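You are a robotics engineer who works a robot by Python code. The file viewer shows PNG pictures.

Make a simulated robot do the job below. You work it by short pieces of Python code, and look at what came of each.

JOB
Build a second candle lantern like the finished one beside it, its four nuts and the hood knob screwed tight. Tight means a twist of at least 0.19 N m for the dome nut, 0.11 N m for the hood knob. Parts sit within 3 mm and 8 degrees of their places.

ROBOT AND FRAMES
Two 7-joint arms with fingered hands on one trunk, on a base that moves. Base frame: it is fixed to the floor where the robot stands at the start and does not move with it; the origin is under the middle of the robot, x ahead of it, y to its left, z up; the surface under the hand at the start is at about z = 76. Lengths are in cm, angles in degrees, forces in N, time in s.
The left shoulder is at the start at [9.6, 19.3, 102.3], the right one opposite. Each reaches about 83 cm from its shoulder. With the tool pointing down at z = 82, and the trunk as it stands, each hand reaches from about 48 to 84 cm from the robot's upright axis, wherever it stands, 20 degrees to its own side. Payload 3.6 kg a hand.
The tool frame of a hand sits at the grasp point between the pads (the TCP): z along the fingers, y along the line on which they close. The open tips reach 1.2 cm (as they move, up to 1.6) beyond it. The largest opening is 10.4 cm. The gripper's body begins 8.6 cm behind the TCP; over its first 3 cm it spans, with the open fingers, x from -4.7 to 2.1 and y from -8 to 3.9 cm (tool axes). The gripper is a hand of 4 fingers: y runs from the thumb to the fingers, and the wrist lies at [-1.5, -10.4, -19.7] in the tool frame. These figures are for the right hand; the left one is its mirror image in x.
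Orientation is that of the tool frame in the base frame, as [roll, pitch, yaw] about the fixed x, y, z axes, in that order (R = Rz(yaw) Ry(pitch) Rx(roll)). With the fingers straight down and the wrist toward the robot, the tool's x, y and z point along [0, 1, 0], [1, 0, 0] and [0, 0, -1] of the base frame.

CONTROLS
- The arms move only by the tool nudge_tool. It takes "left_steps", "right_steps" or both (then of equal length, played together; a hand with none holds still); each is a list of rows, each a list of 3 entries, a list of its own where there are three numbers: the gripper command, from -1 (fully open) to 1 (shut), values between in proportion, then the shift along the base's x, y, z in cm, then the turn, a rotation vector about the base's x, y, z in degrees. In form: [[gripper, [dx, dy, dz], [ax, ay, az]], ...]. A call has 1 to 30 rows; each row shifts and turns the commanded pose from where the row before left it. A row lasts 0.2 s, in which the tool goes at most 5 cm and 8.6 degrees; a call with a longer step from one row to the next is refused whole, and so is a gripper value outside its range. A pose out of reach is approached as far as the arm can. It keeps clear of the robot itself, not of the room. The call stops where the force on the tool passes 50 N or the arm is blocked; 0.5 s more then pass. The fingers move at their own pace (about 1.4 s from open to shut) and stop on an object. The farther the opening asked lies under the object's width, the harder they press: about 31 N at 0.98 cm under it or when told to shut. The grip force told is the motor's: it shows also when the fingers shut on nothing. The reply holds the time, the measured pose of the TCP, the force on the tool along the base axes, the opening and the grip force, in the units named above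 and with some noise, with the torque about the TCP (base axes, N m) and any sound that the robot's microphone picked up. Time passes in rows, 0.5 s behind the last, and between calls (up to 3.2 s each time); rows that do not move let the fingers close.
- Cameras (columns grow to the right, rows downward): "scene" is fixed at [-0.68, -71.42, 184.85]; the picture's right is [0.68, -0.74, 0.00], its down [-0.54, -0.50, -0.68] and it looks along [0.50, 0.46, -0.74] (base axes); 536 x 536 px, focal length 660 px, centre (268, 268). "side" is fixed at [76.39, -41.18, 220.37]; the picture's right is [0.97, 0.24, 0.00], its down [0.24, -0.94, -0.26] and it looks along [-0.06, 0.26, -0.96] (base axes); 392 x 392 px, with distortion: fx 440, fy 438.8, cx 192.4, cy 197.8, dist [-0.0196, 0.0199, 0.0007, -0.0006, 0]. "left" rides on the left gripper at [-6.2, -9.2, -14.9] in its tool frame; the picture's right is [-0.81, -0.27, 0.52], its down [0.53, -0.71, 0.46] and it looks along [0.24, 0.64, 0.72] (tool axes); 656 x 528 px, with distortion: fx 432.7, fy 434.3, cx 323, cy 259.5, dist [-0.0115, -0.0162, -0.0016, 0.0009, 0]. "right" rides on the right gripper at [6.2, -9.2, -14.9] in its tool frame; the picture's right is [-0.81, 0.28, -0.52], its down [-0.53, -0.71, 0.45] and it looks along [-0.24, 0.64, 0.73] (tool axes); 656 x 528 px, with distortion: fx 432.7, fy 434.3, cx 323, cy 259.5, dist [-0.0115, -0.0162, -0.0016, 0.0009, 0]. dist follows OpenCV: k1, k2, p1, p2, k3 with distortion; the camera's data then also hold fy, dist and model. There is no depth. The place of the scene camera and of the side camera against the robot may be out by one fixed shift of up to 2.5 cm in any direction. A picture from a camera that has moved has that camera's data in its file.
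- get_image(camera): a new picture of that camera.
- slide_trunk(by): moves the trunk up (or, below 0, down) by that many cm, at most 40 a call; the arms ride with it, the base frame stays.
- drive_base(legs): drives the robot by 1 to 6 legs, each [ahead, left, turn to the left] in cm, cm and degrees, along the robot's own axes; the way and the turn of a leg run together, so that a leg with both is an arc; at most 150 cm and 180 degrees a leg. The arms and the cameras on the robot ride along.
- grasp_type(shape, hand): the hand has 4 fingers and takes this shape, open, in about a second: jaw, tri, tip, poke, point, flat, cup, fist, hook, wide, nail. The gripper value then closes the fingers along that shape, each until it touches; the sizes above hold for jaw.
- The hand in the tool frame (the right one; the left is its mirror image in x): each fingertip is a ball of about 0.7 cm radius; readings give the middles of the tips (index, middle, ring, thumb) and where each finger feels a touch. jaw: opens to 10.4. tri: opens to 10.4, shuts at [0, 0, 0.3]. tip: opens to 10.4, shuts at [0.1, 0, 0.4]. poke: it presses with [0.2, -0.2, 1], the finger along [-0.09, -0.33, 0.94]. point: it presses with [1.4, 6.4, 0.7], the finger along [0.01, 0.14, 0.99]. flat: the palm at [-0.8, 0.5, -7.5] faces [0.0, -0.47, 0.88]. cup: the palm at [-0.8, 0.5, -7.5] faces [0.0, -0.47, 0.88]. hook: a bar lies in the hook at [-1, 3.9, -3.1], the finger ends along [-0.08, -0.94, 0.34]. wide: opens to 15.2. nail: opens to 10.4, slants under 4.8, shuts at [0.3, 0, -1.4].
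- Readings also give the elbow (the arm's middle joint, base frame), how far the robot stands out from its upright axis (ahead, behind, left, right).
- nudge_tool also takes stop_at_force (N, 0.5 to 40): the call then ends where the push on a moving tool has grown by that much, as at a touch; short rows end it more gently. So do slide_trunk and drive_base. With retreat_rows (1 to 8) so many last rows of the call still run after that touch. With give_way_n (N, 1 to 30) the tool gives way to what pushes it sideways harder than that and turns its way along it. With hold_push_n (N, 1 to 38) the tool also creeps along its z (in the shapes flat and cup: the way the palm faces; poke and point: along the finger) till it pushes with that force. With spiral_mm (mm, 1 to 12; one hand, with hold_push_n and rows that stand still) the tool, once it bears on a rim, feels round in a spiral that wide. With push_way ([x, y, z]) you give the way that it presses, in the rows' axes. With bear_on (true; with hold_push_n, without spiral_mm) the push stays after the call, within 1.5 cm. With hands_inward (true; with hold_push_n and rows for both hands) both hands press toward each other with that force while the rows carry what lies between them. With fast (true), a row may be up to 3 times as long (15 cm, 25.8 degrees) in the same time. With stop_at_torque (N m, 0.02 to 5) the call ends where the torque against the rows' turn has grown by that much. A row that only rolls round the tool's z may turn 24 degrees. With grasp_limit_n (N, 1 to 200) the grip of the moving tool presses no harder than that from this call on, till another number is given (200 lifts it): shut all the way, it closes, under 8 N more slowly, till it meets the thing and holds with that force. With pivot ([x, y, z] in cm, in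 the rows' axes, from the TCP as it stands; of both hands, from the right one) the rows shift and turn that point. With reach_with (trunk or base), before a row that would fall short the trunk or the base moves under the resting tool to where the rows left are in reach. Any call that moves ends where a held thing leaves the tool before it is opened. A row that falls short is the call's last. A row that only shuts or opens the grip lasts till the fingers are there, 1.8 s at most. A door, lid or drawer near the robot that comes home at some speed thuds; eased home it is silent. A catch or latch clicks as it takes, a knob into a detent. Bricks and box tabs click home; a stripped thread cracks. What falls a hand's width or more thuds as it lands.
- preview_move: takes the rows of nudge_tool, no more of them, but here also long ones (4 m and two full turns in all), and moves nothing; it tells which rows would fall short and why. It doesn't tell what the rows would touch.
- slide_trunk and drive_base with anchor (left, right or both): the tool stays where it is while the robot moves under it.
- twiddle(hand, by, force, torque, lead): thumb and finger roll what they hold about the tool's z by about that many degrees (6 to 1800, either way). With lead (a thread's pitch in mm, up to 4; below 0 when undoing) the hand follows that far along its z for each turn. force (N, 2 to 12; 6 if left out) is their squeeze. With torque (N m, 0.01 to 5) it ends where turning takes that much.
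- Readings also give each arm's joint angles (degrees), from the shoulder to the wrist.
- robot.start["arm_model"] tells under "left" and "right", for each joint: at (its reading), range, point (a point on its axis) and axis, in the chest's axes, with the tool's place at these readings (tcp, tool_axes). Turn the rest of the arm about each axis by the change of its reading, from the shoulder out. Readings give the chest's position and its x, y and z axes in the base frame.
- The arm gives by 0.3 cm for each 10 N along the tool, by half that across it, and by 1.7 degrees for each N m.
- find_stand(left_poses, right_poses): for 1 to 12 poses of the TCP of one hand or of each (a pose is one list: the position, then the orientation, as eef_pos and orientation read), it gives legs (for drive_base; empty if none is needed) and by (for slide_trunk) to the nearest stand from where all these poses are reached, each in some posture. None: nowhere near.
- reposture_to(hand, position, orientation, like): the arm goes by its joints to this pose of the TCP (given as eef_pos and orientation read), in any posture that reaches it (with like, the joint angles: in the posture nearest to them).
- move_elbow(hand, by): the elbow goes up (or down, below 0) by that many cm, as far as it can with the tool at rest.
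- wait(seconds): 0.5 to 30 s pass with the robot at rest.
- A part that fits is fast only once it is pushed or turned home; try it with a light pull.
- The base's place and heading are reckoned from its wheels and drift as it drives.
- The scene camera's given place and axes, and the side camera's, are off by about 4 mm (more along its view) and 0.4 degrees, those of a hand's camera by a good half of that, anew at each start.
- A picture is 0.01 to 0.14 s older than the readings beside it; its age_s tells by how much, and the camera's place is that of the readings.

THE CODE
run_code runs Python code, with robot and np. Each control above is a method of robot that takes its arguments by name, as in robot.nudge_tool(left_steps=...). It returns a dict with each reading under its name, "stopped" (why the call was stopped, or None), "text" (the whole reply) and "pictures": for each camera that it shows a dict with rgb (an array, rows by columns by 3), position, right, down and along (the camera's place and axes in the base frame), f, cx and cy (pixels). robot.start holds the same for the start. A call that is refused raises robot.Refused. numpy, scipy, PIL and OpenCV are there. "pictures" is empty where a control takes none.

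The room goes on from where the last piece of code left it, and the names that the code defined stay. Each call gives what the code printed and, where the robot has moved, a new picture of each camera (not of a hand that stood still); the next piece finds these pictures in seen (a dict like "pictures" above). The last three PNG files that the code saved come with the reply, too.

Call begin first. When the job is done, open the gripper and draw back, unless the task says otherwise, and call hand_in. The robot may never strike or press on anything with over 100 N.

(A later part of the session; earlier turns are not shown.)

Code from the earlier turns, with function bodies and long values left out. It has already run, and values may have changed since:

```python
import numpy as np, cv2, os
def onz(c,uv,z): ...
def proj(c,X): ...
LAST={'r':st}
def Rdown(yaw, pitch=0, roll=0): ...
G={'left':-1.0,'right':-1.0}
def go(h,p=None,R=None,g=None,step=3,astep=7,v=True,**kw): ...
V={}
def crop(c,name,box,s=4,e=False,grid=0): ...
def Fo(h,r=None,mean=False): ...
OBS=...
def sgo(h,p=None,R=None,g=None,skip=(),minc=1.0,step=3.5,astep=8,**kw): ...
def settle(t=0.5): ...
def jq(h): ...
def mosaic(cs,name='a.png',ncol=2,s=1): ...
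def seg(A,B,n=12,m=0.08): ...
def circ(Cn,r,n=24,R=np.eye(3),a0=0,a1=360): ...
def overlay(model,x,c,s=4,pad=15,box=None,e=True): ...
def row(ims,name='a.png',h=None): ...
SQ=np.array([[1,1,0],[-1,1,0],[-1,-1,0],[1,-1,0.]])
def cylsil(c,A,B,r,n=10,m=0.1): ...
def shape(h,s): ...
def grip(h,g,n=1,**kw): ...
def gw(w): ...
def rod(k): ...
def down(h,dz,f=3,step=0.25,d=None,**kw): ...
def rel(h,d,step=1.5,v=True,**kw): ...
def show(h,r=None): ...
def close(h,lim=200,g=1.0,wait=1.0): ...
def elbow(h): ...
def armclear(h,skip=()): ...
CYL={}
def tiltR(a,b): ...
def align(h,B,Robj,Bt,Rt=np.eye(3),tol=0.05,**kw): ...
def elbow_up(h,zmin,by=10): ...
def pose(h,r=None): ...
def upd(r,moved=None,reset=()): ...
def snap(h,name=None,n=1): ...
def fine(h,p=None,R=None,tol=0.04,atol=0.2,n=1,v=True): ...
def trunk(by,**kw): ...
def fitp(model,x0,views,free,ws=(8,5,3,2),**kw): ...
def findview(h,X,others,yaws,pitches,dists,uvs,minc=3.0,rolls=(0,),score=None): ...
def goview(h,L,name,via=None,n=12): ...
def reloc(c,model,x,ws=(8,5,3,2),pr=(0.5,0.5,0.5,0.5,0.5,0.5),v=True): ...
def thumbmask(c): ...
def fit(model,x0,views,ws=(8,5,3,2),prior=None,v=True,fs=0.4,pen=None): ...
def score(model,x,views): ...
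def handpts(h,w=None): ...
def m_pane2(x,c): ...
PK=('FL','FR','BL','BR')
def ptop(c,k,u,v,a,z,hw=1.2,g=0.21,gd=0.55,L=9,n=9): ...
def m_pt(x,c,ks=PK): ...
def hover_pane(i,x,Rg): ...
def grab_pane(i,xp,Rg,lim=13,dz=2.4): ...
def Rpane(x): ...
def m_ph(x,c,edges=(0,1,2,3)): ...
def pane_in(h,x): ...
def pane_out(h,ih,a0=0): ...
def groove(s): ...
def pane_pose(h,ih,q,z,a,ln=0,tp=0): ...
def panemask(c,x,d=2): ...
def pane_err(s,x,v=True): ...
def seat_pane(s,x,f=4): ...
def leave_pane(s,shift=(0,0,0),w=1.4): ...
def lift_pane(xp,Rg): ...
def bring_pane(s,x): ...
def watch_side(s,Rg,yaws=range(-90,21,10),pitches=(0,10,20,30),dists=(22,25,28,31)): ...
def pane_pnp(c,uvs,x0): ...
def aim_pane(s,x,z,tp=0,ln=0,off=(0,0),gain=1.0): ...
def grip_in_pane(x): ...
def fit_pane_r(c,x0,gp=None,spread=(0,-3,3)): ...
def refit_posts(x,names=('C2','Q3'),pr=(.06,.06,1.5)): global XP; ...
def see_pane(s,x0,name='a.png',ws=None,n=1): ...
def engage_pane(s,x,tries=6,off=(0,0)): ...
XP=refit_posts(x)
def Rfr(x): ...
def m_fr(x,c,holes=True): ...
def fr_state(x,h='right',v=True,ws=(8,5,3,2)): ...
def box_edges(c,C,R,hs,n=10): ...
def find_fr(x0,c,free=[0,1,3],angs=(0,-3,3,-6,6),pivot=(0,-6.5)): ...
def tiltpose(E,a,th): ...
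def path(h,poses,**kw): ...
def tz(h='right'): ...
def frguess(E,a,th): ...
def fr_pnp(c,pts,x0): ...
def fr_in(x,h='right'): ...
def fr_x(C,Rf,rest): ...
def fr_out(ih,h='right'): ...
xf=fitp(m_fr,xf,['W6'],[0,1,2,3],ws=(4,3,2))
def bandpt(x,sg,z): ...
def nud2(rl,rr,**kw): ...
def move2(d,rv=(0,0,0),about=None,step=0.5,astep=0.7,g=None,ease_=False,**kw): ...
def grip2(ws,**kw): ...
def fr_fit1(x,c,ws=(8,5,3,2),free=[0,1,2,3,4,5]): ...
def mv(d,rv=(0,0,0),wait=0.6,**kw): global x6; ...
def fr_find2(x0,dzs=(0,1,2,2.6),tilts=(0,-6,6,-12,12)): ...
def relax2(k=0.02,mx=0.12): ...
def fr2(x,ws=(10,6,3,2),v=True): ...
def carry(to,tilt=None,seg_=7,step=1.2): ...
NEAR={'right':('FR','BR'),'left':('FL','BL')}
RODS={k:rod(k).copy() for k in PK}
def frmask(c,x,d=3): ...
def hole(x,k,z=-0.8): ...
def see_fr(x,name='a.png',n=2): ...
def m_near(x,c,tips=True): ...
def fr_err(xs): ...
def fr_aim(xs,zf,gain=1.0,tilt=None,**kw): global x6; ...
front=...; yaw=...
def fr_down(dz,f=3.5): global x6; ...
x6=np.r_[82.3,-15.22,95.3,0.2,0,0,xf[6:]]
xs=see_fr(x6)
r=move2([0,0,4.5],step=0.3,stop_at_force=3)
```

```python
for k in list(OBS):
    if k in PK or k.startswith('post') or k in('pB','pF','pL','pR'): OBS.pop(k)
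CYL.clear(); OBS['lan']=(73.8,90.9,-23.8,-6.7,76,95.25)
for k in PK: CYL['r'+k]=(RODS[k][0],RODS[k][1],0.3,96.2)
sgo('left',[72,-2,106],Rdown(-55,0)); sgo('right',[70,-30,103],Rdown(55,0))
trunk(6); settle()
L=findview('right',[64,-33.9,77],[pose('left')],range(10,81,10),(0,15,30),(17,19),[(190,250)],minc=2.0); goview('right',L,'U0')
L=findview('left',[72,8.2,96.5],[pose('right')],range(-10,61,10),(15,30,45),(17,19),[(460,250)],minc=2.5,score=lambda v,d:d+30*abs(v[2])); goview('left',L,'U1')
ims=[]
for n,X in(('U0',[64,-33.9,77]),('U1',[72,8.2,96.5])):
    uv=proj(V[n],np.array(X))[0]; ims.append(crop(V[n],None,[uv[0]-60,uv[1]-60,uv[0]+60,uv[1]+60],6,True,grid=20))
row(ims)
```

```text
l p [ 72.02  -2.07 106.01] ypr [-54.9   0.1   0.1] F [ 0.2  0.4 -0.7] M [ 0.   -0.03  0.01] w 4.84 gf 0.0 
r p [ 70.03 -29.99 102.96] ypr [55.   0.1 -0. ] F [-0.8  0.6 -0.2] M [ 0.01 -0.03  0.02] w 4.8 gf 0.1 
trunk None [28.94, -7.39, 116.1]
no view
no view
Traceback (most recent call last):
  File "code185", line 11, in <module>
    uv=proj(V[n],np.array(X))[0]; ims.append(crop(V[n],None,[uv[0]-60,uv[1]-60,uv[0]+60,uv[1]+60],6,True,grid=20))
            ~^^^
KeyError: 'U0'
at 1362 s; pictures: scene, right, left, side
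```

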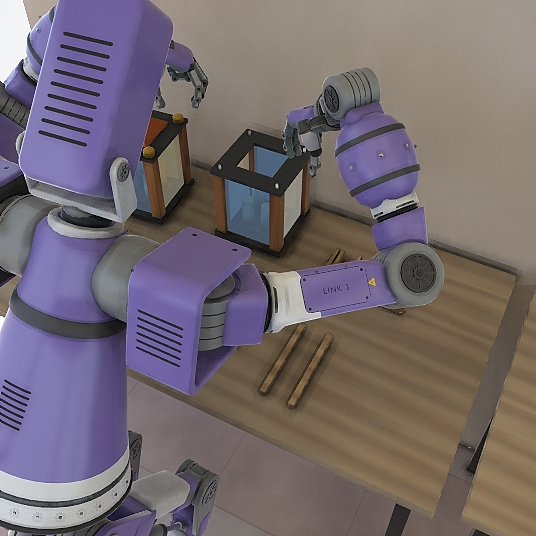

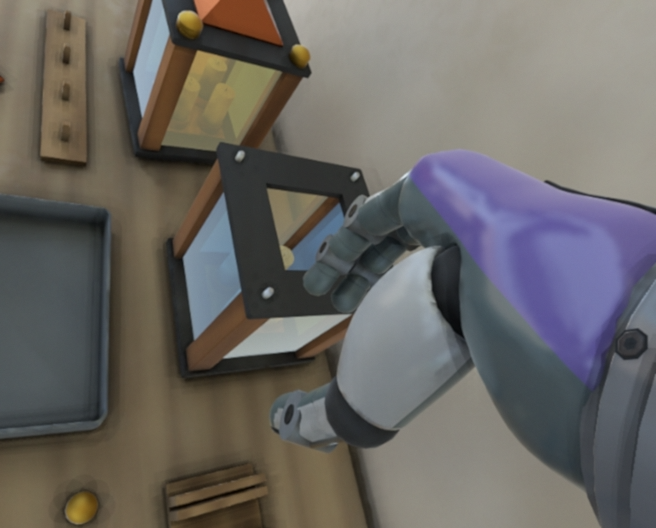

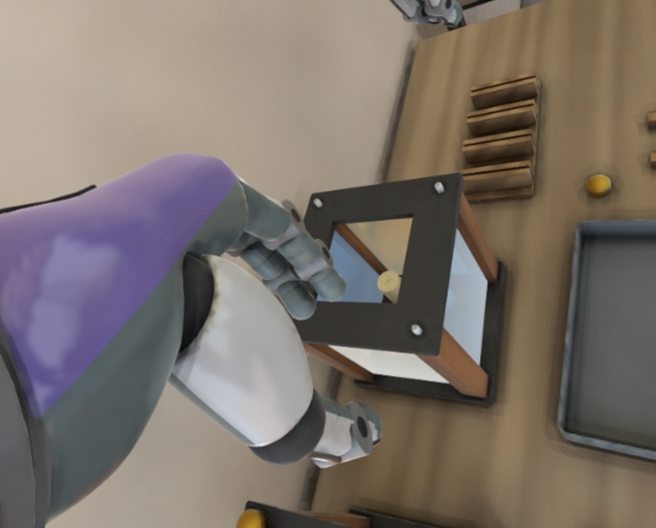

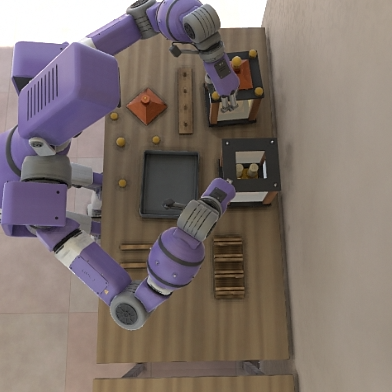

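```python
shape('right','tip'); grip('right',gw(4.0),3)
sgo('right',[62,-36,95],Rdown(50)); sgo('right',[64.5,-36,81],Rdown(50),step=2.5); settle(); snap('right','U0',3)
sgo('left',[62,10,108],Rdown(-5,20)); sgo('left',[65,15,99],Rdown(0,40),step=2); settle(); snap('left','U1',3); print(jq('left'),elbow('left'))
ims=[]
for n,X in(('U0',[64,-33.9,77]),('U1',[72,8.2,96.5])):
    uv=proj(V[n],np.array(X))[0]; ims.append(crop(V[n],None,[uv[0]-60,uv[1]-60,uv[0]+60,uv[1]+60],6,True,grid=20))
row(ims)
```

```text
r p [ 61.99 -36.04  95.  ] ypr [50.1 -0.1 -0. ] F [ 0.  -0.7  0.5] M [ 0.    0.05 -0.01] w 3.67 gf 0.1 
r p [ 64.49 -35.96  81.01] ypr [49.9 -0.   0. ] F [ 0.7  0.2 -0.8] M [0. 0. 0.] w 3.67 gf 0.0 
Traceback (most recent call last):
  File "code186", line 3, in <module>
    sgo('left',[62,10,108],Rdown(-5,20)); sgo('left',[65,15,99],Rdown(0,40),step=2); settle(); snap('left','U1',3); print(jq('left'),elbow('left'))
    ~~~^^^^^^^^^^^^^^^^^^^^^^^^^^^^^^^^^
  File "code13", line 80, in sgo
    if not t.startswith('every row is in reach'): raise RuntimeError('reach: '+t[:700])
                                                  ^^^^^^^^^^^^^^^^^^^^^^^^^^^^^^^^^^^^^
RuntimeError: reach: left hand would fall short: row 3 (row 3: joint 4 at its end (1 is at the shoulder); short by 2.6 cm and 8.0 degrees; the last pose is in reach with the trunk moved by -10.0 cm; with reach_with the robot looks for a place from which the rows are in reach)
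left fingertips at the last pose, as now bent (base frame): [[60.2, 25.8, 108.6], [59.9, 27.6, 108.7], [54.0, 28.2, 113.0], [54.0, 25.6, 106.5]]
at 1369 s; pictures: scene, right, side
```

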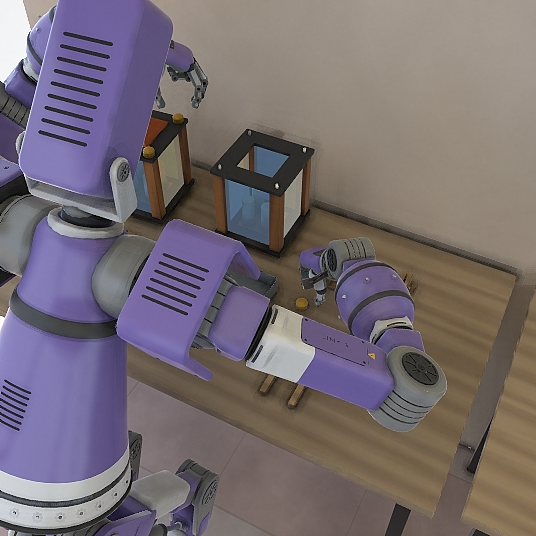

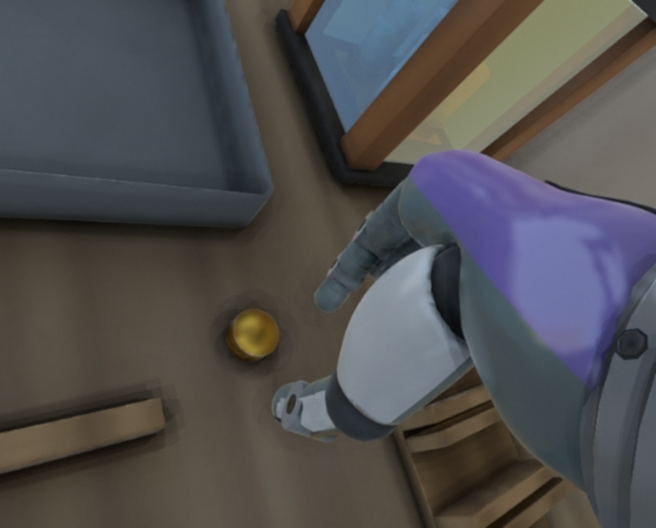

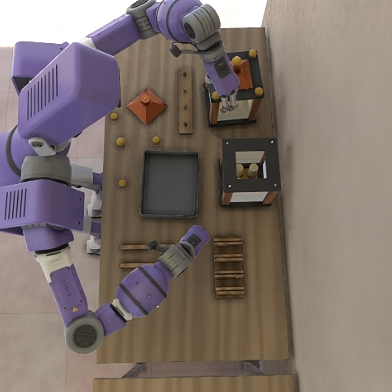

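```python
L=findview('right',[64,-34,77],[pose('left')],range(30,101,10),(25,35,45),(19,21,23),[(190,250),(200,330)],minc=1.5,score=lambda v,d:d+40*abs(v[2])); print(len(L)); goview('right',L,'U1',n=40)
ims=[]
for n,X in(('U0',[63.6,-34.2,77]),('U1',[63.6,-34.2,77])):
    uv=proj(V[n],np.array(X))[0]; ims.append(crop(V[n],None,[uv[0]-50,uv[1]-50,uv[0]+50,uv[1]+50],7,True,grid=20))
row(ims)
```

```text
29
r p [ 65.15 -39.96  80.62] ypr [60. 45. -0.] F [-0.6  0.4 -0.6] M [ 0.02 -0.01  0.01] w 3.67 gf 0.0 
(60, 45, 0, 23, (200, 330), 1.9, 41.5) [  21.7   53.7   -8.4   89.1  143.6  -54.3 -102.6] [ 28.32 -58.97  96.35]
at 1371 s; pictures: scene, right, side, a.png
```

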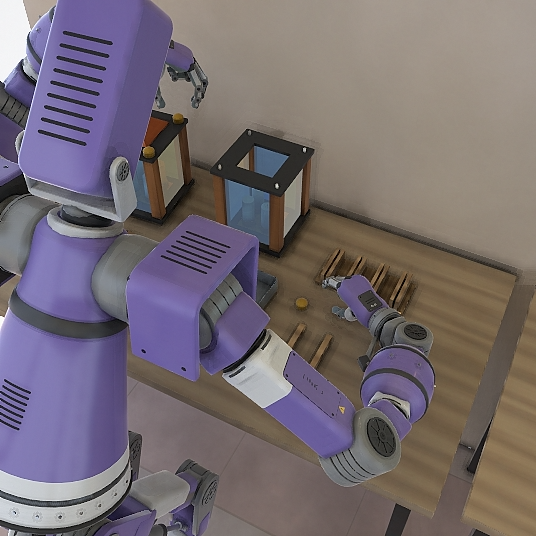

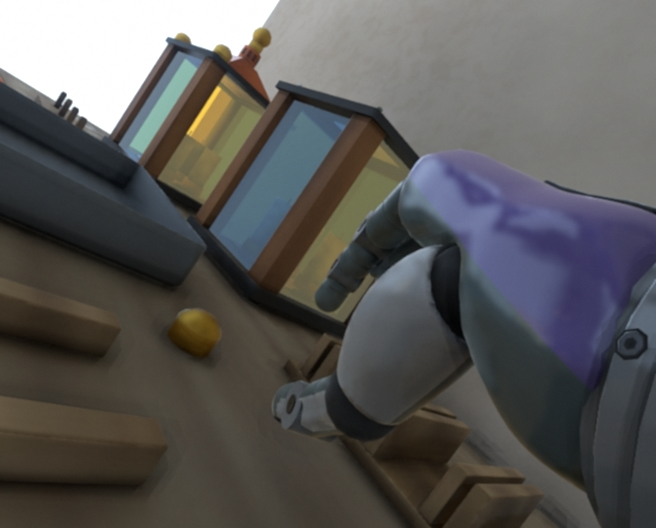

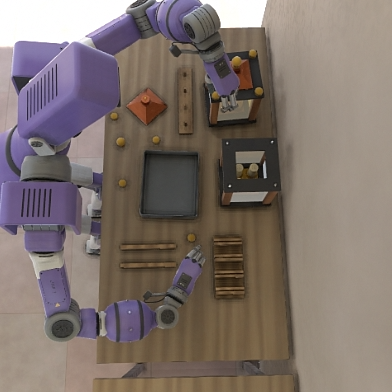

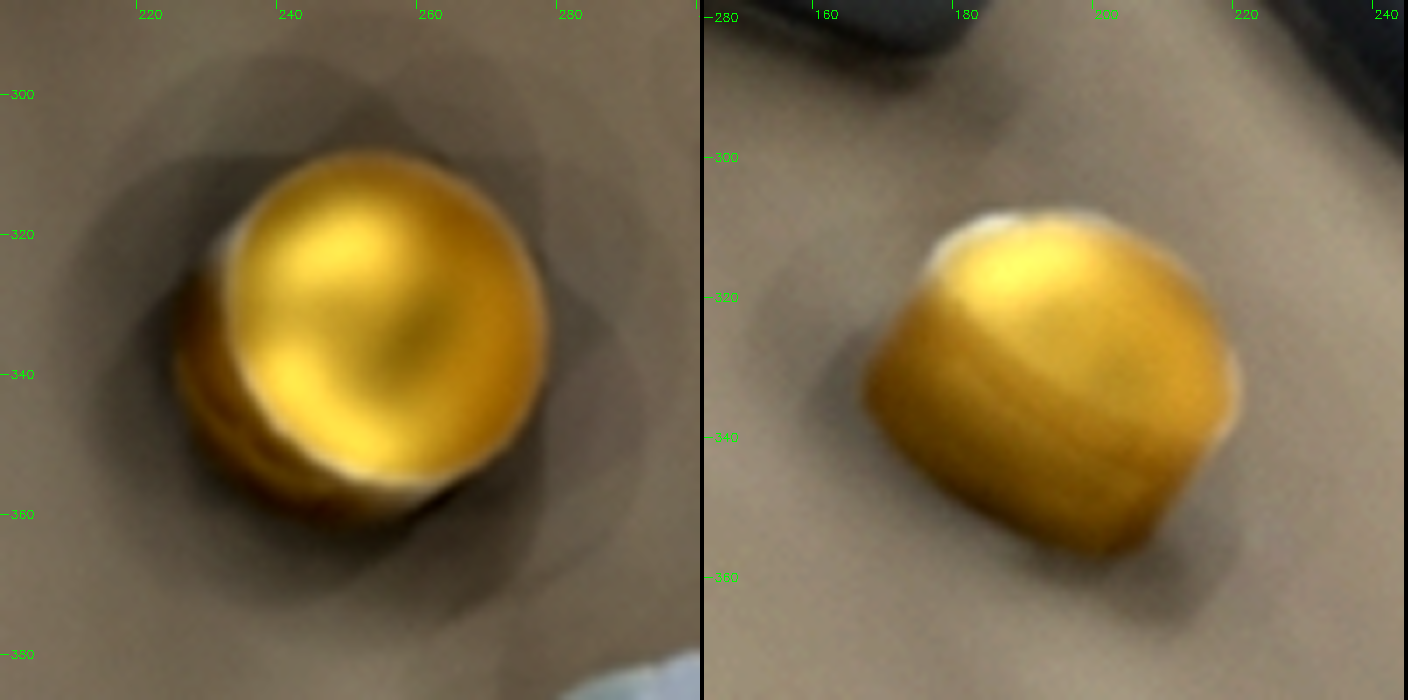

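```python
NUT=[1.15,1.4,0.7]
def m_nut(x,c,dome=True):
    r,hc,hd=x[5:8] if len(x)>5 else NUT; R=tiltR(x[3],x[4]); B=np.array(x[:3]); xr=c.get('xref',x); Rr=tiltR(xr[3],xr[4]); cl=Rr.T@(np.array(c['position'])-np.array(xr[:3]))
    rr,hcr,hdr=xr[5:8] if len(xr)>5 else NUT
    az=np.degrees(np.arctan2(cl[1],cl[0])); out=[]
    for s_ in cylsil(c,B,B+R[:,2]*hc,r,4,0.15): out.append((s_,'edge','sat'))
    out.append((circ(B,r,14,R,az-72,az+83),'edge','sat'))
    if dome:
        th=np.linspace(0,1,14); an=np.radians(np.arange(0,360,3.))
        def surf(r,hc,hd):
            Rs=(r*r+hd*hd)/(2*hd); ph=np.arcsin(min(1,r/Rs))*th
            return np.stack([np.outer(Rs*np.sin(ph),np.cos(an)),np.outer(Rs*np.sin(ph),np.sin(an)),np.outer(hc+hd-Rs*(1-np.cos(ph)),1+0*an)],-1).reshape(-1,3)
        P0=surf(rr,hcr,hdr); d=-cl/np.linalg.norm(cl); e1=np.cross(d,[0,0,1.]); e1/=np.linalg.norm(e1); e2=np.cross(e1,d); Y=P0-cl; q=np.c_[Y@e1,Y@e2]/(Y@d)[:,None]
        P=surf(r,hc,hd); X=[];Tn=[]
        for a in np.radians(np.linspace(12,168,16)):
            n_=np.array([np.cos(a),np.sin(a)]); i=(q@n_).argmax(); X.append(B+R@P[i]); Tn.append(R@(-n_[1]*e1+n_[0]*e2))
        out.append(((np.array(X),np.array(Tn)),'edge','rgb'))
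    return out
xn=np.r_[63.6,-34.3,76,0,0,NUT]
c=V['U0']; q=onz(c,(252,335),77.0); xn[:2]=q[:2]
xn=fitp(m_nut,xn,['U0','U1'],[0,1,2],ws=(8,5,3)); xn=fitp(m_nut,xn,['U0','U1'],[0,1,2,5,6,7],ws=(4,3,2,2))
row([overlay(m_nut,xn,n,7) for n in('U0','U1')])
```

```text
fit [ 63.84 -34.04  76.06] inliers ['35/38', '23/27'] med 0.38
fit [ 63.86 -34.03  76.06   1.17   1.27   0.49] inliers ['35/38', '36/38'] med 0.15
at 1371 s; pictures: a.png
```

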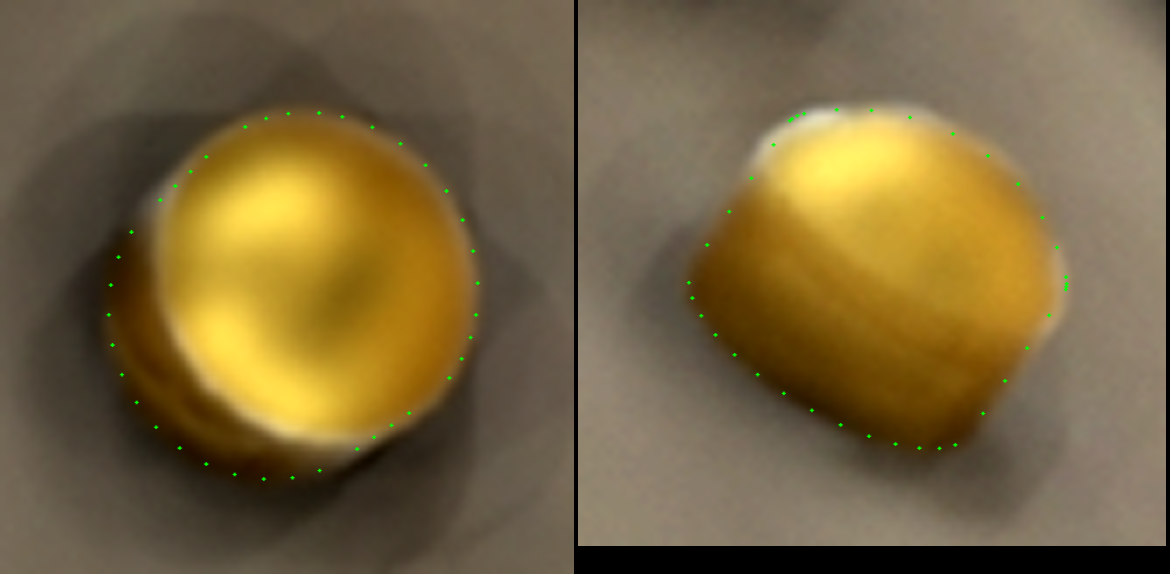

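```python
NUT=[1.19,1.24,0.54]; GT={'right':np.array([0.05,-0.08,0.35]),'left':np.array([-0.05,-0.08,0.35])}
def nutguess(c,q,z=77.0,r=45):
    uv=proj(c,np.r_[q[:2],z])[0]; f=c['rgb'].astype(float); m=((f[...,0]-f[...,2])/(f[...,0]+10)>0.55)&(f[...,1]>0.5*f[...,0])
    n,lab,st,ce=cv2.connectedComponentsWithStats(cv2.morphologyEx(m.astype(np.uint8),cv2.MORPH_OPEN,np.ones((3,3),np.uint8)))
    L=[(np.linalg.norm(ce[i]-uv),i) for i in range(1,n) if st[i,4]>150]; d,i=min(L); assert d<r*2
    return onz(c,ce[i],z)
def hover_nut(h,q,Rg):
    sgo(h,np.r_[q[:2],82]-Rg@GT[h],Rg,g=gw(4.0),step=2.5); settle(); c=thumbmask(snap(h,'U0',2)); g=nutguess(c,q)
    x=fitp(m_nut,np.r_[g[:2],76.0,0,0],[c],[0,1],ws=(8,5,3,2))
    sgo(h,np.r_[x[:2],79.6]-Rg@GT[h],Rg,step=1.5,minc=0.5); settle(); c=thumbmask(snap(h,'U1',2)); x=fitp(m_nut,x,[c],[0,1],ws=(5,3,2))
    row([overlay(m_nut,x,n,4,30) for n in('U0','U1')],h=350); return x
def grab_nut(h,x,Rg,lim=8,zc=76.97):
    fine(h,np.r_[x[:2],78.9]-Rg@GT[h],Rg,v=False)
    r=go(h,np.r_[x[:2],zc]-Rg@GT[h],Rg,step=0.2,stop_at_force=2.5); print(LAST['r'][h+'_fingertips'])
    close(h,lim); print(LAST['r'][h+'_fingertips']); rel(h,[0,0,3],0.6); settle()
sgo('right',[64,-36,86],Rdown(45),step=2); elbow_up('right',108,14); print(jq('right'),elbow('right'))
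Rg=Rdown(40); xn=hover_nut('right',xn,Rg); grab_nut('right',xn,Rg)
c=snap('right','U2',2); row([crop(c,None,[230,260,390,440],4,True,grid=20)],'b.png')
```

```text
r p [ 64.03 -35.99  86.03] ypr [45.  -0.   0.1] F [-0.3 -1.   0.7] M [0.02 0.05 0.04] w 3.67 gf 0.1 
[ 147.1   70.2 -142.7  124.3   74.2  -26.7   13. ] [ 39.54 -62.81 118.98]
r p [ 63.97 -34.01  82.38] ypr [40.  -0.1 -0. ] F [-0.6 -0.4  0.6] M [-0.05 -0.02  0.01] w 3.67 gf 0.0 
fit [ 63.91 -33.85] inliers ['25/32'] med 0.37
r p [ 64.01 -33.86  79.93] ypr [40.  -0.   0.1] F [-0.7  0.6 -0.6] M [-0.01 -0.02 -0.01] w 3.67 gf 0.0 
fit [ 63.94 -33.92] inliers ['24/26'] med 0.2
r p [ 64.03 -33.94  77.31] ypr [39.9 -0.1 -0. ] F [-0.4 -0.6  0.5] M [-0.05  0.    0.01] w 3.67 gf 0.0 
[[0.01, 2.68, 0.4], [-0.88, -0.29, -4.7], [-2.56, -0.71, -5.64], [0.04, -2.79, 0.29]]
r p [ 64.03 -33.94  77.31] ypr [39.9 -0.1 -0. ] F [0.1 0.  0.1] M [-0.01 -0.02 -0.01] w 1.8 gf 8.0 touch [[0.12, 1.03, 0.29], None, None, [0.05, -1.37, 0.28]]
[[0.06, 1.44, 0.4], [-0.88, -0.19, -5.81], [-2.53, -0.48, -6.52], [0.04, -1.95, 0.27]]
r p [ 64.04 -33.9   80.34] ypr [39.9 -0.1 -0. ] F [-0.6 -0.3 -0.6] M [-0.02  0.01 -0.01] w 1.81 gf 8.1 touch [[0.16, 1.01, 0.3], None, None, [0.1, -1.33, 0.08]]
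at 1386 s; pictures: scene, right, side, a.png, b.png
```

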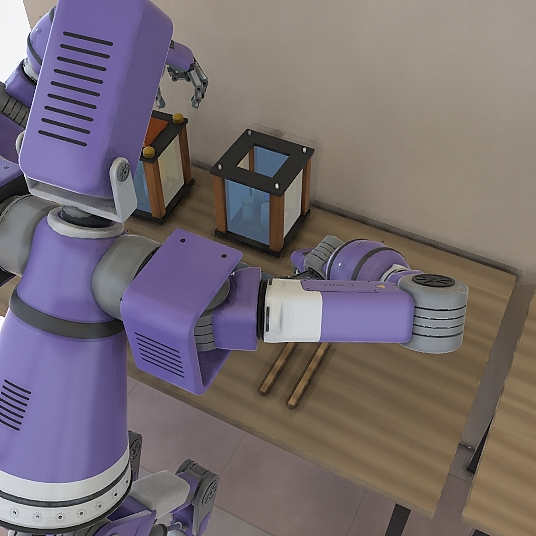

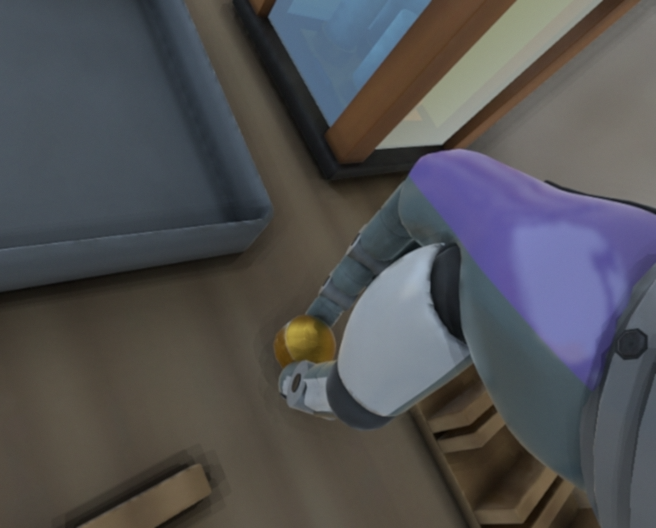

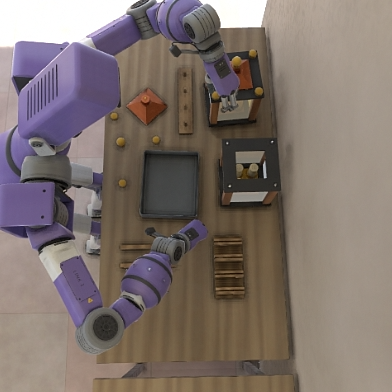

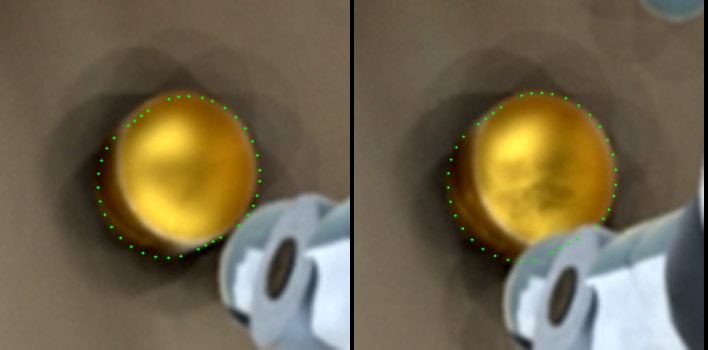

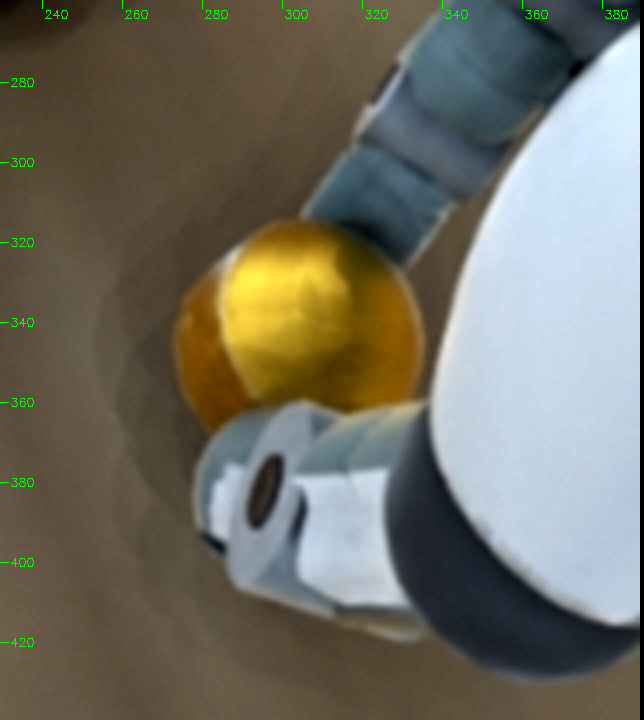

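```python
XF=np.r_[82.32,-15.24,95.2,0.2,0,0,8.5,4.5,0.8,0.35,6.8]
NB={'right':np.array([0.08,-0.2,1.32]),'left':np.array([-0.08,-0.2,1.32])}
Rg=Rdown(60); sgo('right',[66,-30,99],Rg); sgo('right',np.r_[RODS['FR'],98.2]-Rg@NB['right'],Rg,step=2,skip=('rFR',)); print(jq('right'),elbow('right'))
X=np.r_[RODS['FR'],96.6]; oth=[(np.r_[RODS['FR'],97],Rdown(y)) for y in(60,30,0,-20)]
L=findview('left',X,oth,range(-70,21,10),(25,35,45,55),(24,27,30),[(450,230),(480,280),(520,250)],minc=2.0,score=lambda v,d:d+30*abs(v[2])); print(len(L))
sgo('left',[66,-4,106],Rdown(-50,20)); goview('left',L,'U3',n=40); snap('right','U2',2); mosaic(['U2','U3'])
```

```text
r p [ 65.98 -29.95  98.97] ypr [59.9  0.  -0.1] F [-0.2  0.1 -0.2] M [-0.01 -0.01 -0.02] w 1.81 gf 8.2 touch [[0.1, 0.95, 0.34], None, None, [0.14, -1.31, 0.11]]
r p [ 75.73 -21.92  99.53] ypr [60.  0.  0.] F [0.2 0.  0. ] M [-0.   -0.01 -0.01] w 1.81 gf 8.4 touch [[0.06, 1.02, 0.32], None, None, [0.1, -1.32, 0.25]]
[ 137.7   41.3 -109.    96.4  109.7  -45.7  -10.7] [ 52.07 -52.59 122.28]
131
l p [ 65.97  -4.01 106.  ] ypr [-49.9  20.1  -0. ] F [ 0.  -0.7  0.2] M [-0.01  0.04  0.01] w 4.85 gf 0.1 
l p [ 70.23 -14.2   95.31] ypr [-10.1  55.    0. ] F [-0.3  0.8  0.3] M [0.01 0.01 0.02] w 4.86 gf 0.1 
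(-10, 55, 0, 24, (450, 230), 2.0, 4.0) [ 37.3  19.1 -46.2 131.2 -44.4 -53.5  51.9] [33.72 12.41 85.56]
at 1393 s; pictures: scene, right, left, side, a.png
```

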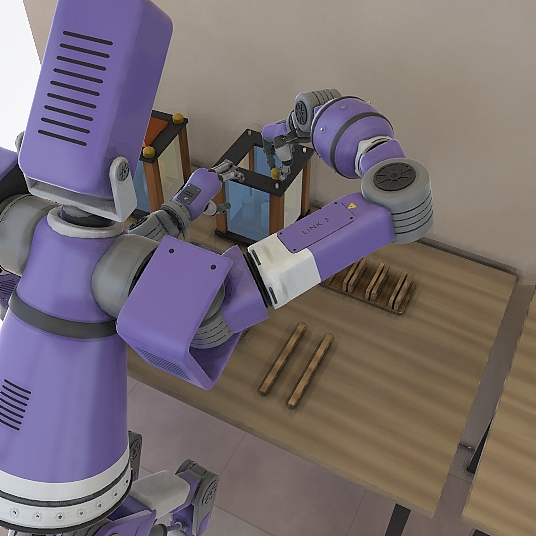

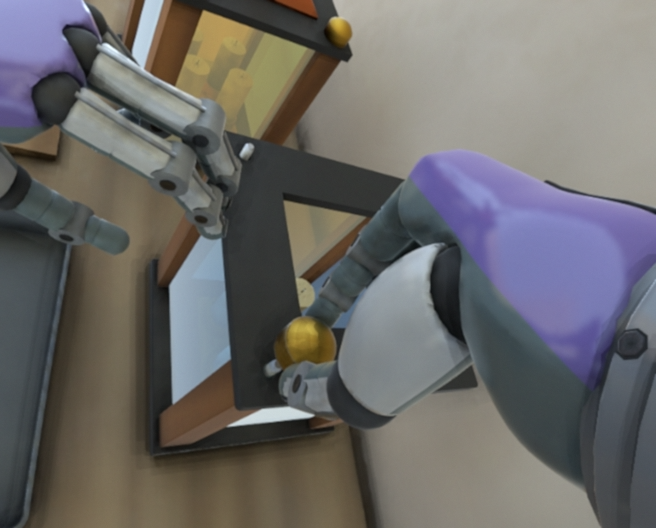

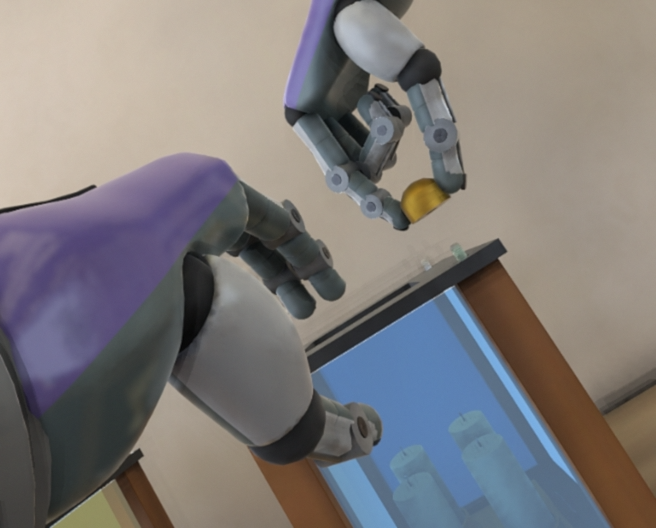

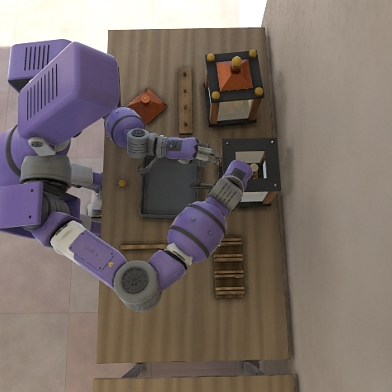

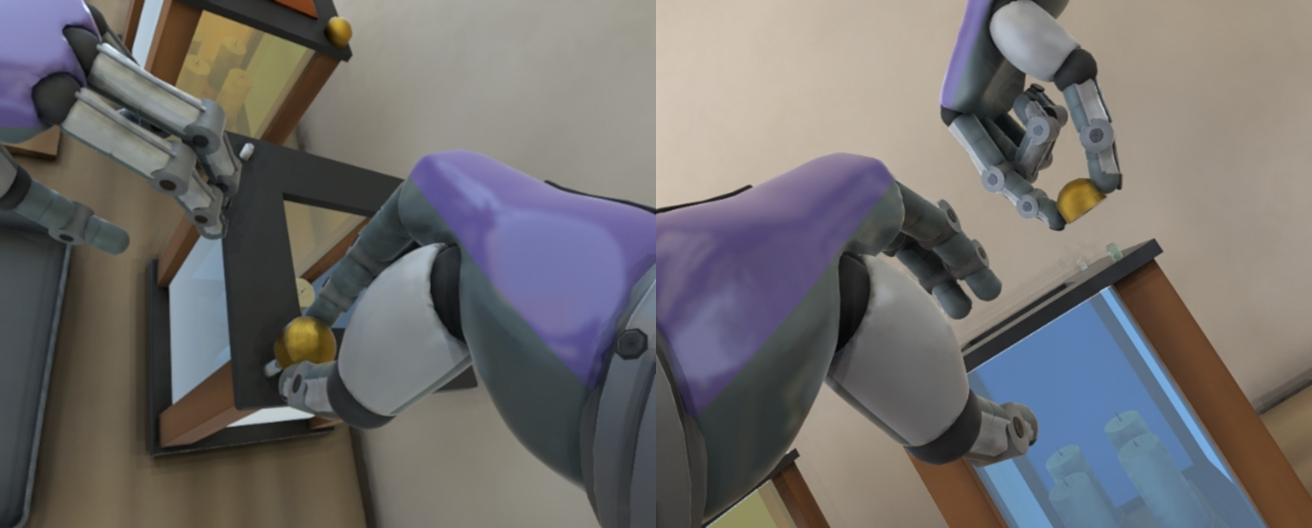

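```python
OBS['knob']=(38.7,41.7,-1.4,1.6,76,80.5)
NUTS={'A':(37.4,10.7),'B':(52.3,1.3),'C':(40.8,-14.5)}
for k,q in NUTS.items(): OBS['nut'+k]=(q[0]-1.4,q[0]+1.4,q[1]-1.4,q[1]+1.4,76,77.9)
print(armclear('left')); upd(robot.move_elbow(hand='left',by=10)); print(jq('left'),elbow('left'),armclear('left')); settle()
ZT=96.1
def m_rodtip(c,q,zt=None):
    zt=ZT if zt is None else zt; cp=np.array(c['position']); az=np.degrees(np.arctan2(cp[1]-q[1],cp[0]-q[0])); out=[]
    for s_ in cylsil(c,np.r_[q,XF[2]+0.15],np.r_[q,zt-0.12],0.29,4,0.1): out.append((s_,'edge','rgb'))
    out.append((circ(np.r_[q,zt-0.02],0.24,5,np.eye(3),az+130,az+255),'edge','rgb'))
    out.append((circ(np.r_[q,XF[2]-0.03],0.29,5,np.eye(3),az-50,az+75),'edge','rgb'))
    return out
def m_top(x,c):
    cl=np.array(c['position'])-XF[:3]; out=[]; C=XF[:3]; R=Rfr(XF); steep=cl[2]>8
    for i in range(4):
        A,B=SQ[i],SQ[(i+1)%4]; n=(A+B)/2
        if cl@n>8.5: out.append((seg(C+R@(A*8.5+[0,0,-0.8]),C+R@(B*8.5+[0,0,-0.8]),16,0.06),'edge','rgb'))
        else: out.append((seg(C+R@(A*8.5),C+R@(B*8.5),16,0.06),'edge','rgb'))
        if steep:
            z=-0.8 if cl@n<4.2 else 0; out.append((seg(C+R@(A*4.5+[0,0,z]),C+R@(B*4.5+[0,0,z]),9,0.12),'edge','rgb'))
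    return out
a=thumbmask(snap('right','U2',3)); b=thumbmask(snap('left','U3',3))
for c in(a,b): reloc(c,m_top,0,ws=(5,3,2),pr=(.15,.15,.15,.12,.12,.12)); print(c['nreg'])
xt=fit(lambda y,c:m_rodtip(c,y[:2],y[2]),np.r_[RODS['FR'],ZT],[a,b],ws=(4,3,2))
p,R=pose('right'); xn=fitp(m_nut,np.r_[p+R@NB['right'],0,0],[a,b],[0,1,2,3,4],ws=(6,4,3,2),prior=[1,1,1,8,8])
ims=[]
for c in(a,b):
    uv=proj(c,np.r_[RODS['FR'],97.4])[0]; ims.append(overlay(lambda y,cc:m_nut(y,cc)+m_rodtip(cc,xt[:2],xt[2])+m_top(0,cc),xn,c,7,box=[int(uv[0]-55),int(uv[1]-55),int(uv[0]+55),int(uv[1]+55)]))
row(ims)
```

```text
(2.0, 'nutA')
[ 72.8  34.7 -82.7 131.1 -42.6 -79.9  81.6] [46.41 19.95 95.61] (6.6, 'hood')
reloc [ 0.02  0.05 -0.41  0.14 -0.06  0.29] n 47 med 0.18
36
reloc [-0.03 -0.16  0.07 -0.05  0.01  0.03] n 45 med 0.21
24
fit [ 75.58 -22.03  96.  ] inliers ['15/18', '7/18'] med 0.54
fit [ 75.57 -22.06  98.22  -1.24   2.77] inliers ['22/24', '29/34'] med 0.31
at 1395 s; pictures: scene, side, a.png
```

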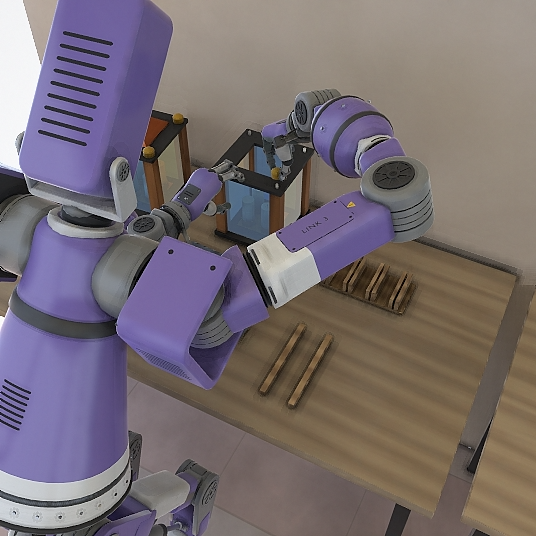

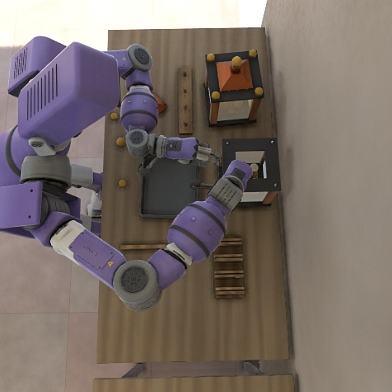

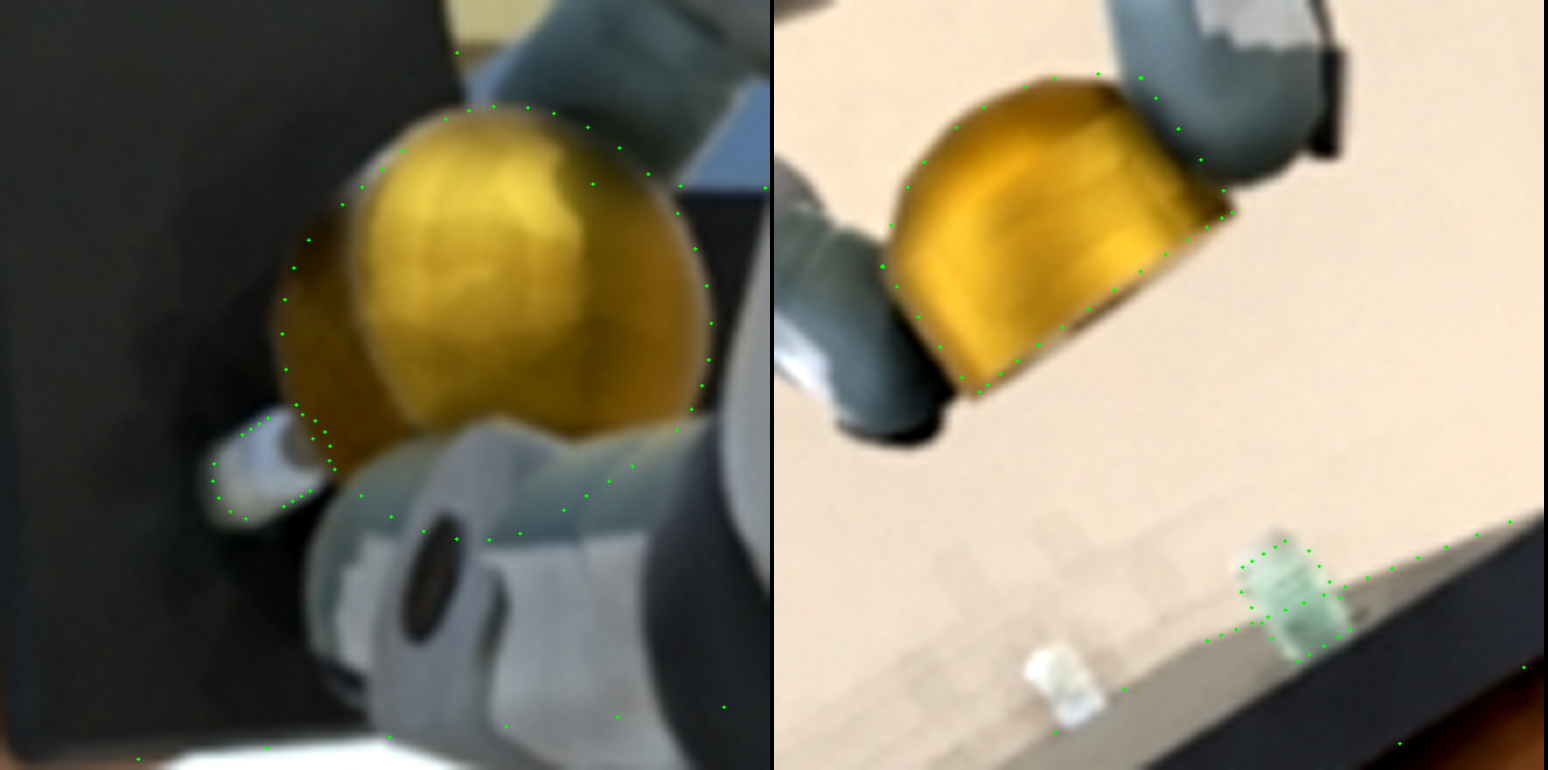

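```python
RODS['FR']=np.array([75.57,-22.04]); ZT=96.05
def see_nut(h,k,x0=None,name='a.png',ws=(5,3,2),reg=True):
    o='left' if h=='right' else 'right'; a=thumbmask(snap(h,'U2',2)); b=thumbmask(snap(o,'U3',2)); p,R=pose(h)
    x0=np.r_[p+R@NB[h],0,0] if x0 is None else x0
    for c in(a,b):
        if reg: reloc(c,m_top,0,ws=(4,3,2),pr=(.1,.1,.1,.08,.08,.08),v=False)
        f=c['rgb'].astype(float); hand=(f[...,2]>0.9*f[...,0])&(f.mean(2)>45)&(f[...,2]<1.5*f[...,0]); 
        uv=proj(c,x0[:3]+[0,0,0.8])[0]
    x=fitp(m_nut,x0,[a,b],[0,1,2,3,4],ws=ws,prior=[1,1,1,6,6],v=False)
    print('   nut off',(x[:2]-RODS[k]).round(2),'bottom above frame',(x[2]-XF[2]).round(2),'tilt',x[3:5].round(1),'sc',score(m_nut,x,[a]),score(m_nut,x,[b]),'in hand',(R.T@(x[:3]-p)).round(2))
    if name:
        ims=[]
        for c in(a,b):
            uv=proj(c,x[:3]+[0,0,0.3])[0]; ims.append(overlay(lambda y,cc:m_nut(y,cc)+m_rodtip(cc,RODS[k]),x,c,6,box=[int(uv[0]-50),int(uv[1]-50),int(uv[0]+50),int(uv[1]+50)]))
        row(ims,name)
    return x
def aim_nut(h,k,x,z,gain=0.8):
    align(h,x[:3],tiltR(*(x[3:5]*gain)),np.r_[RODS[k],z],v=False); settle(0.6); return see_nut(h,k,np.r_[RODS[k],z,0,0])
xn=aim_nut('right','FR',xn,96.9); xn=aim_nut('right','FR',xn,96.4,0.5)
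z0=pose('right')[0][2]; r=down('right',1.2,2.5,0.08); settle(); print('went',z0-pose('right')[0][2]); xn=see_nut('right','FR',np.r_[xn[:2],xn[2]-z0+pose('right')[0][2],xn[3:]])
```

```text
nut off [-0.08 -0.03] bottom above frame 1.66 tilt [-2.   1.6] sc 20 25 in hand [ 0.16 -0.27  1.32]
   nut off [-0.11  0.03] bottom above frame 1.22 tilt [-1.6  0.8] sc 18 24 in hand [ 0.19 -0.31  1.3 ]
   >> stopped in row 14 (right hand): the force on the tool changed by as much as was asked; 
r p [ 75.9  -22.08  96.98] ypr [59.8  1.5  3.4] F [ 0.8 -0.6 -0.3] M [-0.    0.02  0.  ] w 1.7 gf 7.9 touch [[0.09, 0.87, 0.39], None, None, [0.1, -1.39, 0.21]]
went 0.7414442450636187
   nut off [-0.01 -0.08] bottom above frame 0.42 tilt [-1.2  1.4] sc 20 27 in hand [ 0.2  -0.24  1.36]
at 1401 s; pictures: scene, right, side, a.png
```

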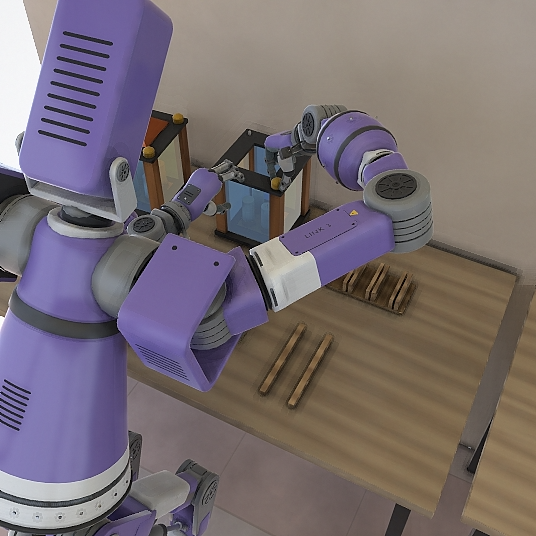

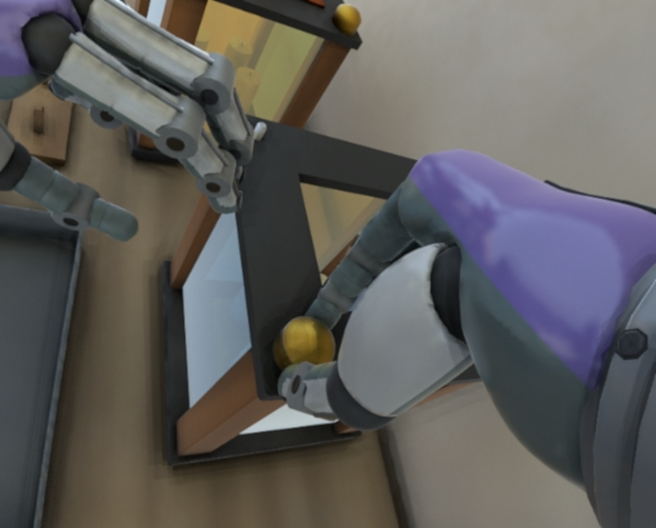

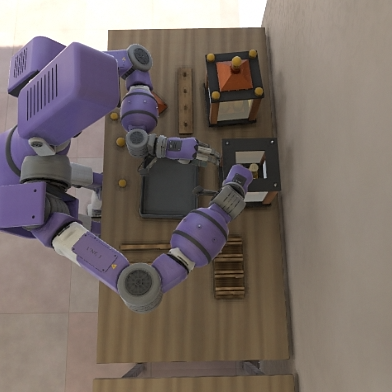

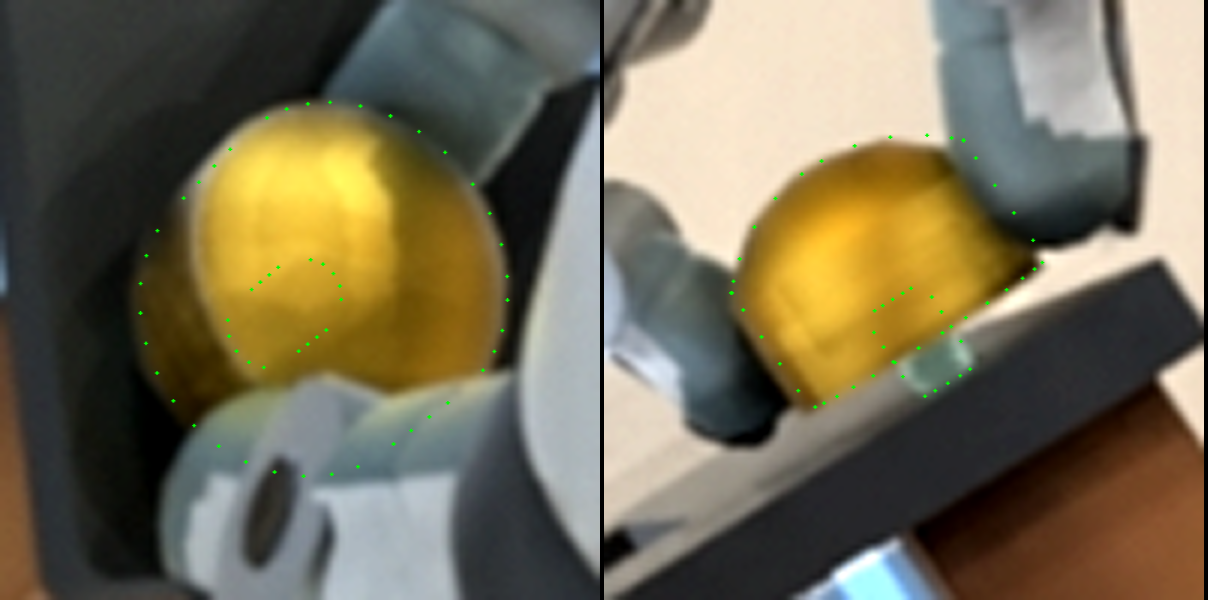

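```python
def twid(h,by,**kw):
    r=robot.twiddle(hand=h,by=by,**kw); upd(r,reset=(h,)); G[h]=gw(r[h+'_gripper_width']); show(h); return r
p,R=pose('right'); pv=np.r_[RODS['FR'],xn[2]+0.9]; Rn=Rdown(60)
go('right',pv+Rn@R.T@(p-pv)-[0,0,0.05],Rn,step=0.1,astep=1); settle(); show('right')
r=twid('right',360,force=6,torque=0.08,lead=1.0); print(r['text'][:600])
xn=see_nut('right','FR',np.r_[RODS['FR'],xn[2]-0.1,0,0]); print(LAST['r']['right_fingertips'])
```

```text
r p [ 75.88 -22.05  96.94] ypr [60. -0.  0.] F [-2.   1.5 -1.5] M [ 0.02 -0.05 -0.03] w 1.7 gf 8.6 touch [[-0.01, 0.95, 0.46], None, None, [0.15, -1.45, 0.19]]
r p [ 75.88 -22.05  96.94] ypr [60. -0.  0.] F [-1.1  1.4 -0.7] M [ 0.03 -0.07 -0.01] w 1.7 gf 8.1 touch [[0.1, 0.87, 0.4], None, None, [0.05, -1.42, 0.16]]
   >> fingers rolled: 363.0 | strokes: 10
r p [ 75.9  -22.03  96.86] ypr [60.1  0.2  0.1] F [ 0.3 -0.2 -0.1] M [-0.   -0.01  0.  ] w 2.49 gf 0.0 
time_s: 1423.3
left_eef_pos: [71.39, 4.92, 95.36]
left_orientation: [125.0, -0.1, 95.4]
left_contact_force: [-0.9, 0.2, -0.1]
left_moment: [-0.01, 0.0, -0.01]
left_gripper_width: 4.86
left_finger_force: 0.1
left_shape: tri
left_fingertips: [[-0.89, 3.12, 0.43], [0.86, 3.16, 0.43], [2.58, -0.68, -5.57], [0.04, -3.29, 0.25]]
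left_joint angles: [72.7, 34.7, -82.6, 131.2, -42.5, -79.9, 81.4]
left_elbow: [39.39, 31.63, 95.61]
right_eef_pos: [79.03, -0.94, 96.86]
right_orientation: [179.8, -0.1, 165.6]
right_contact_force: [0.3, -0.1, -0.1]
right_moment: [0.0, -0.01, 0.0]
right_gripper_width: 2.49
r
   nut off [-0.04 -0.04] bottom above frame 0.31 tilt [-1.3  0.6] sc 23 30 in hand [ 0.29 -0.24  1.35]
[[0.64, 1.77, 0.32], [-0.86, -0.33, -5.2], [-2.52, -0.48, -5.87], [-0.41, -2.2, 0.27]]
at 1423 s; pictures: scene, right, side, a.png
```

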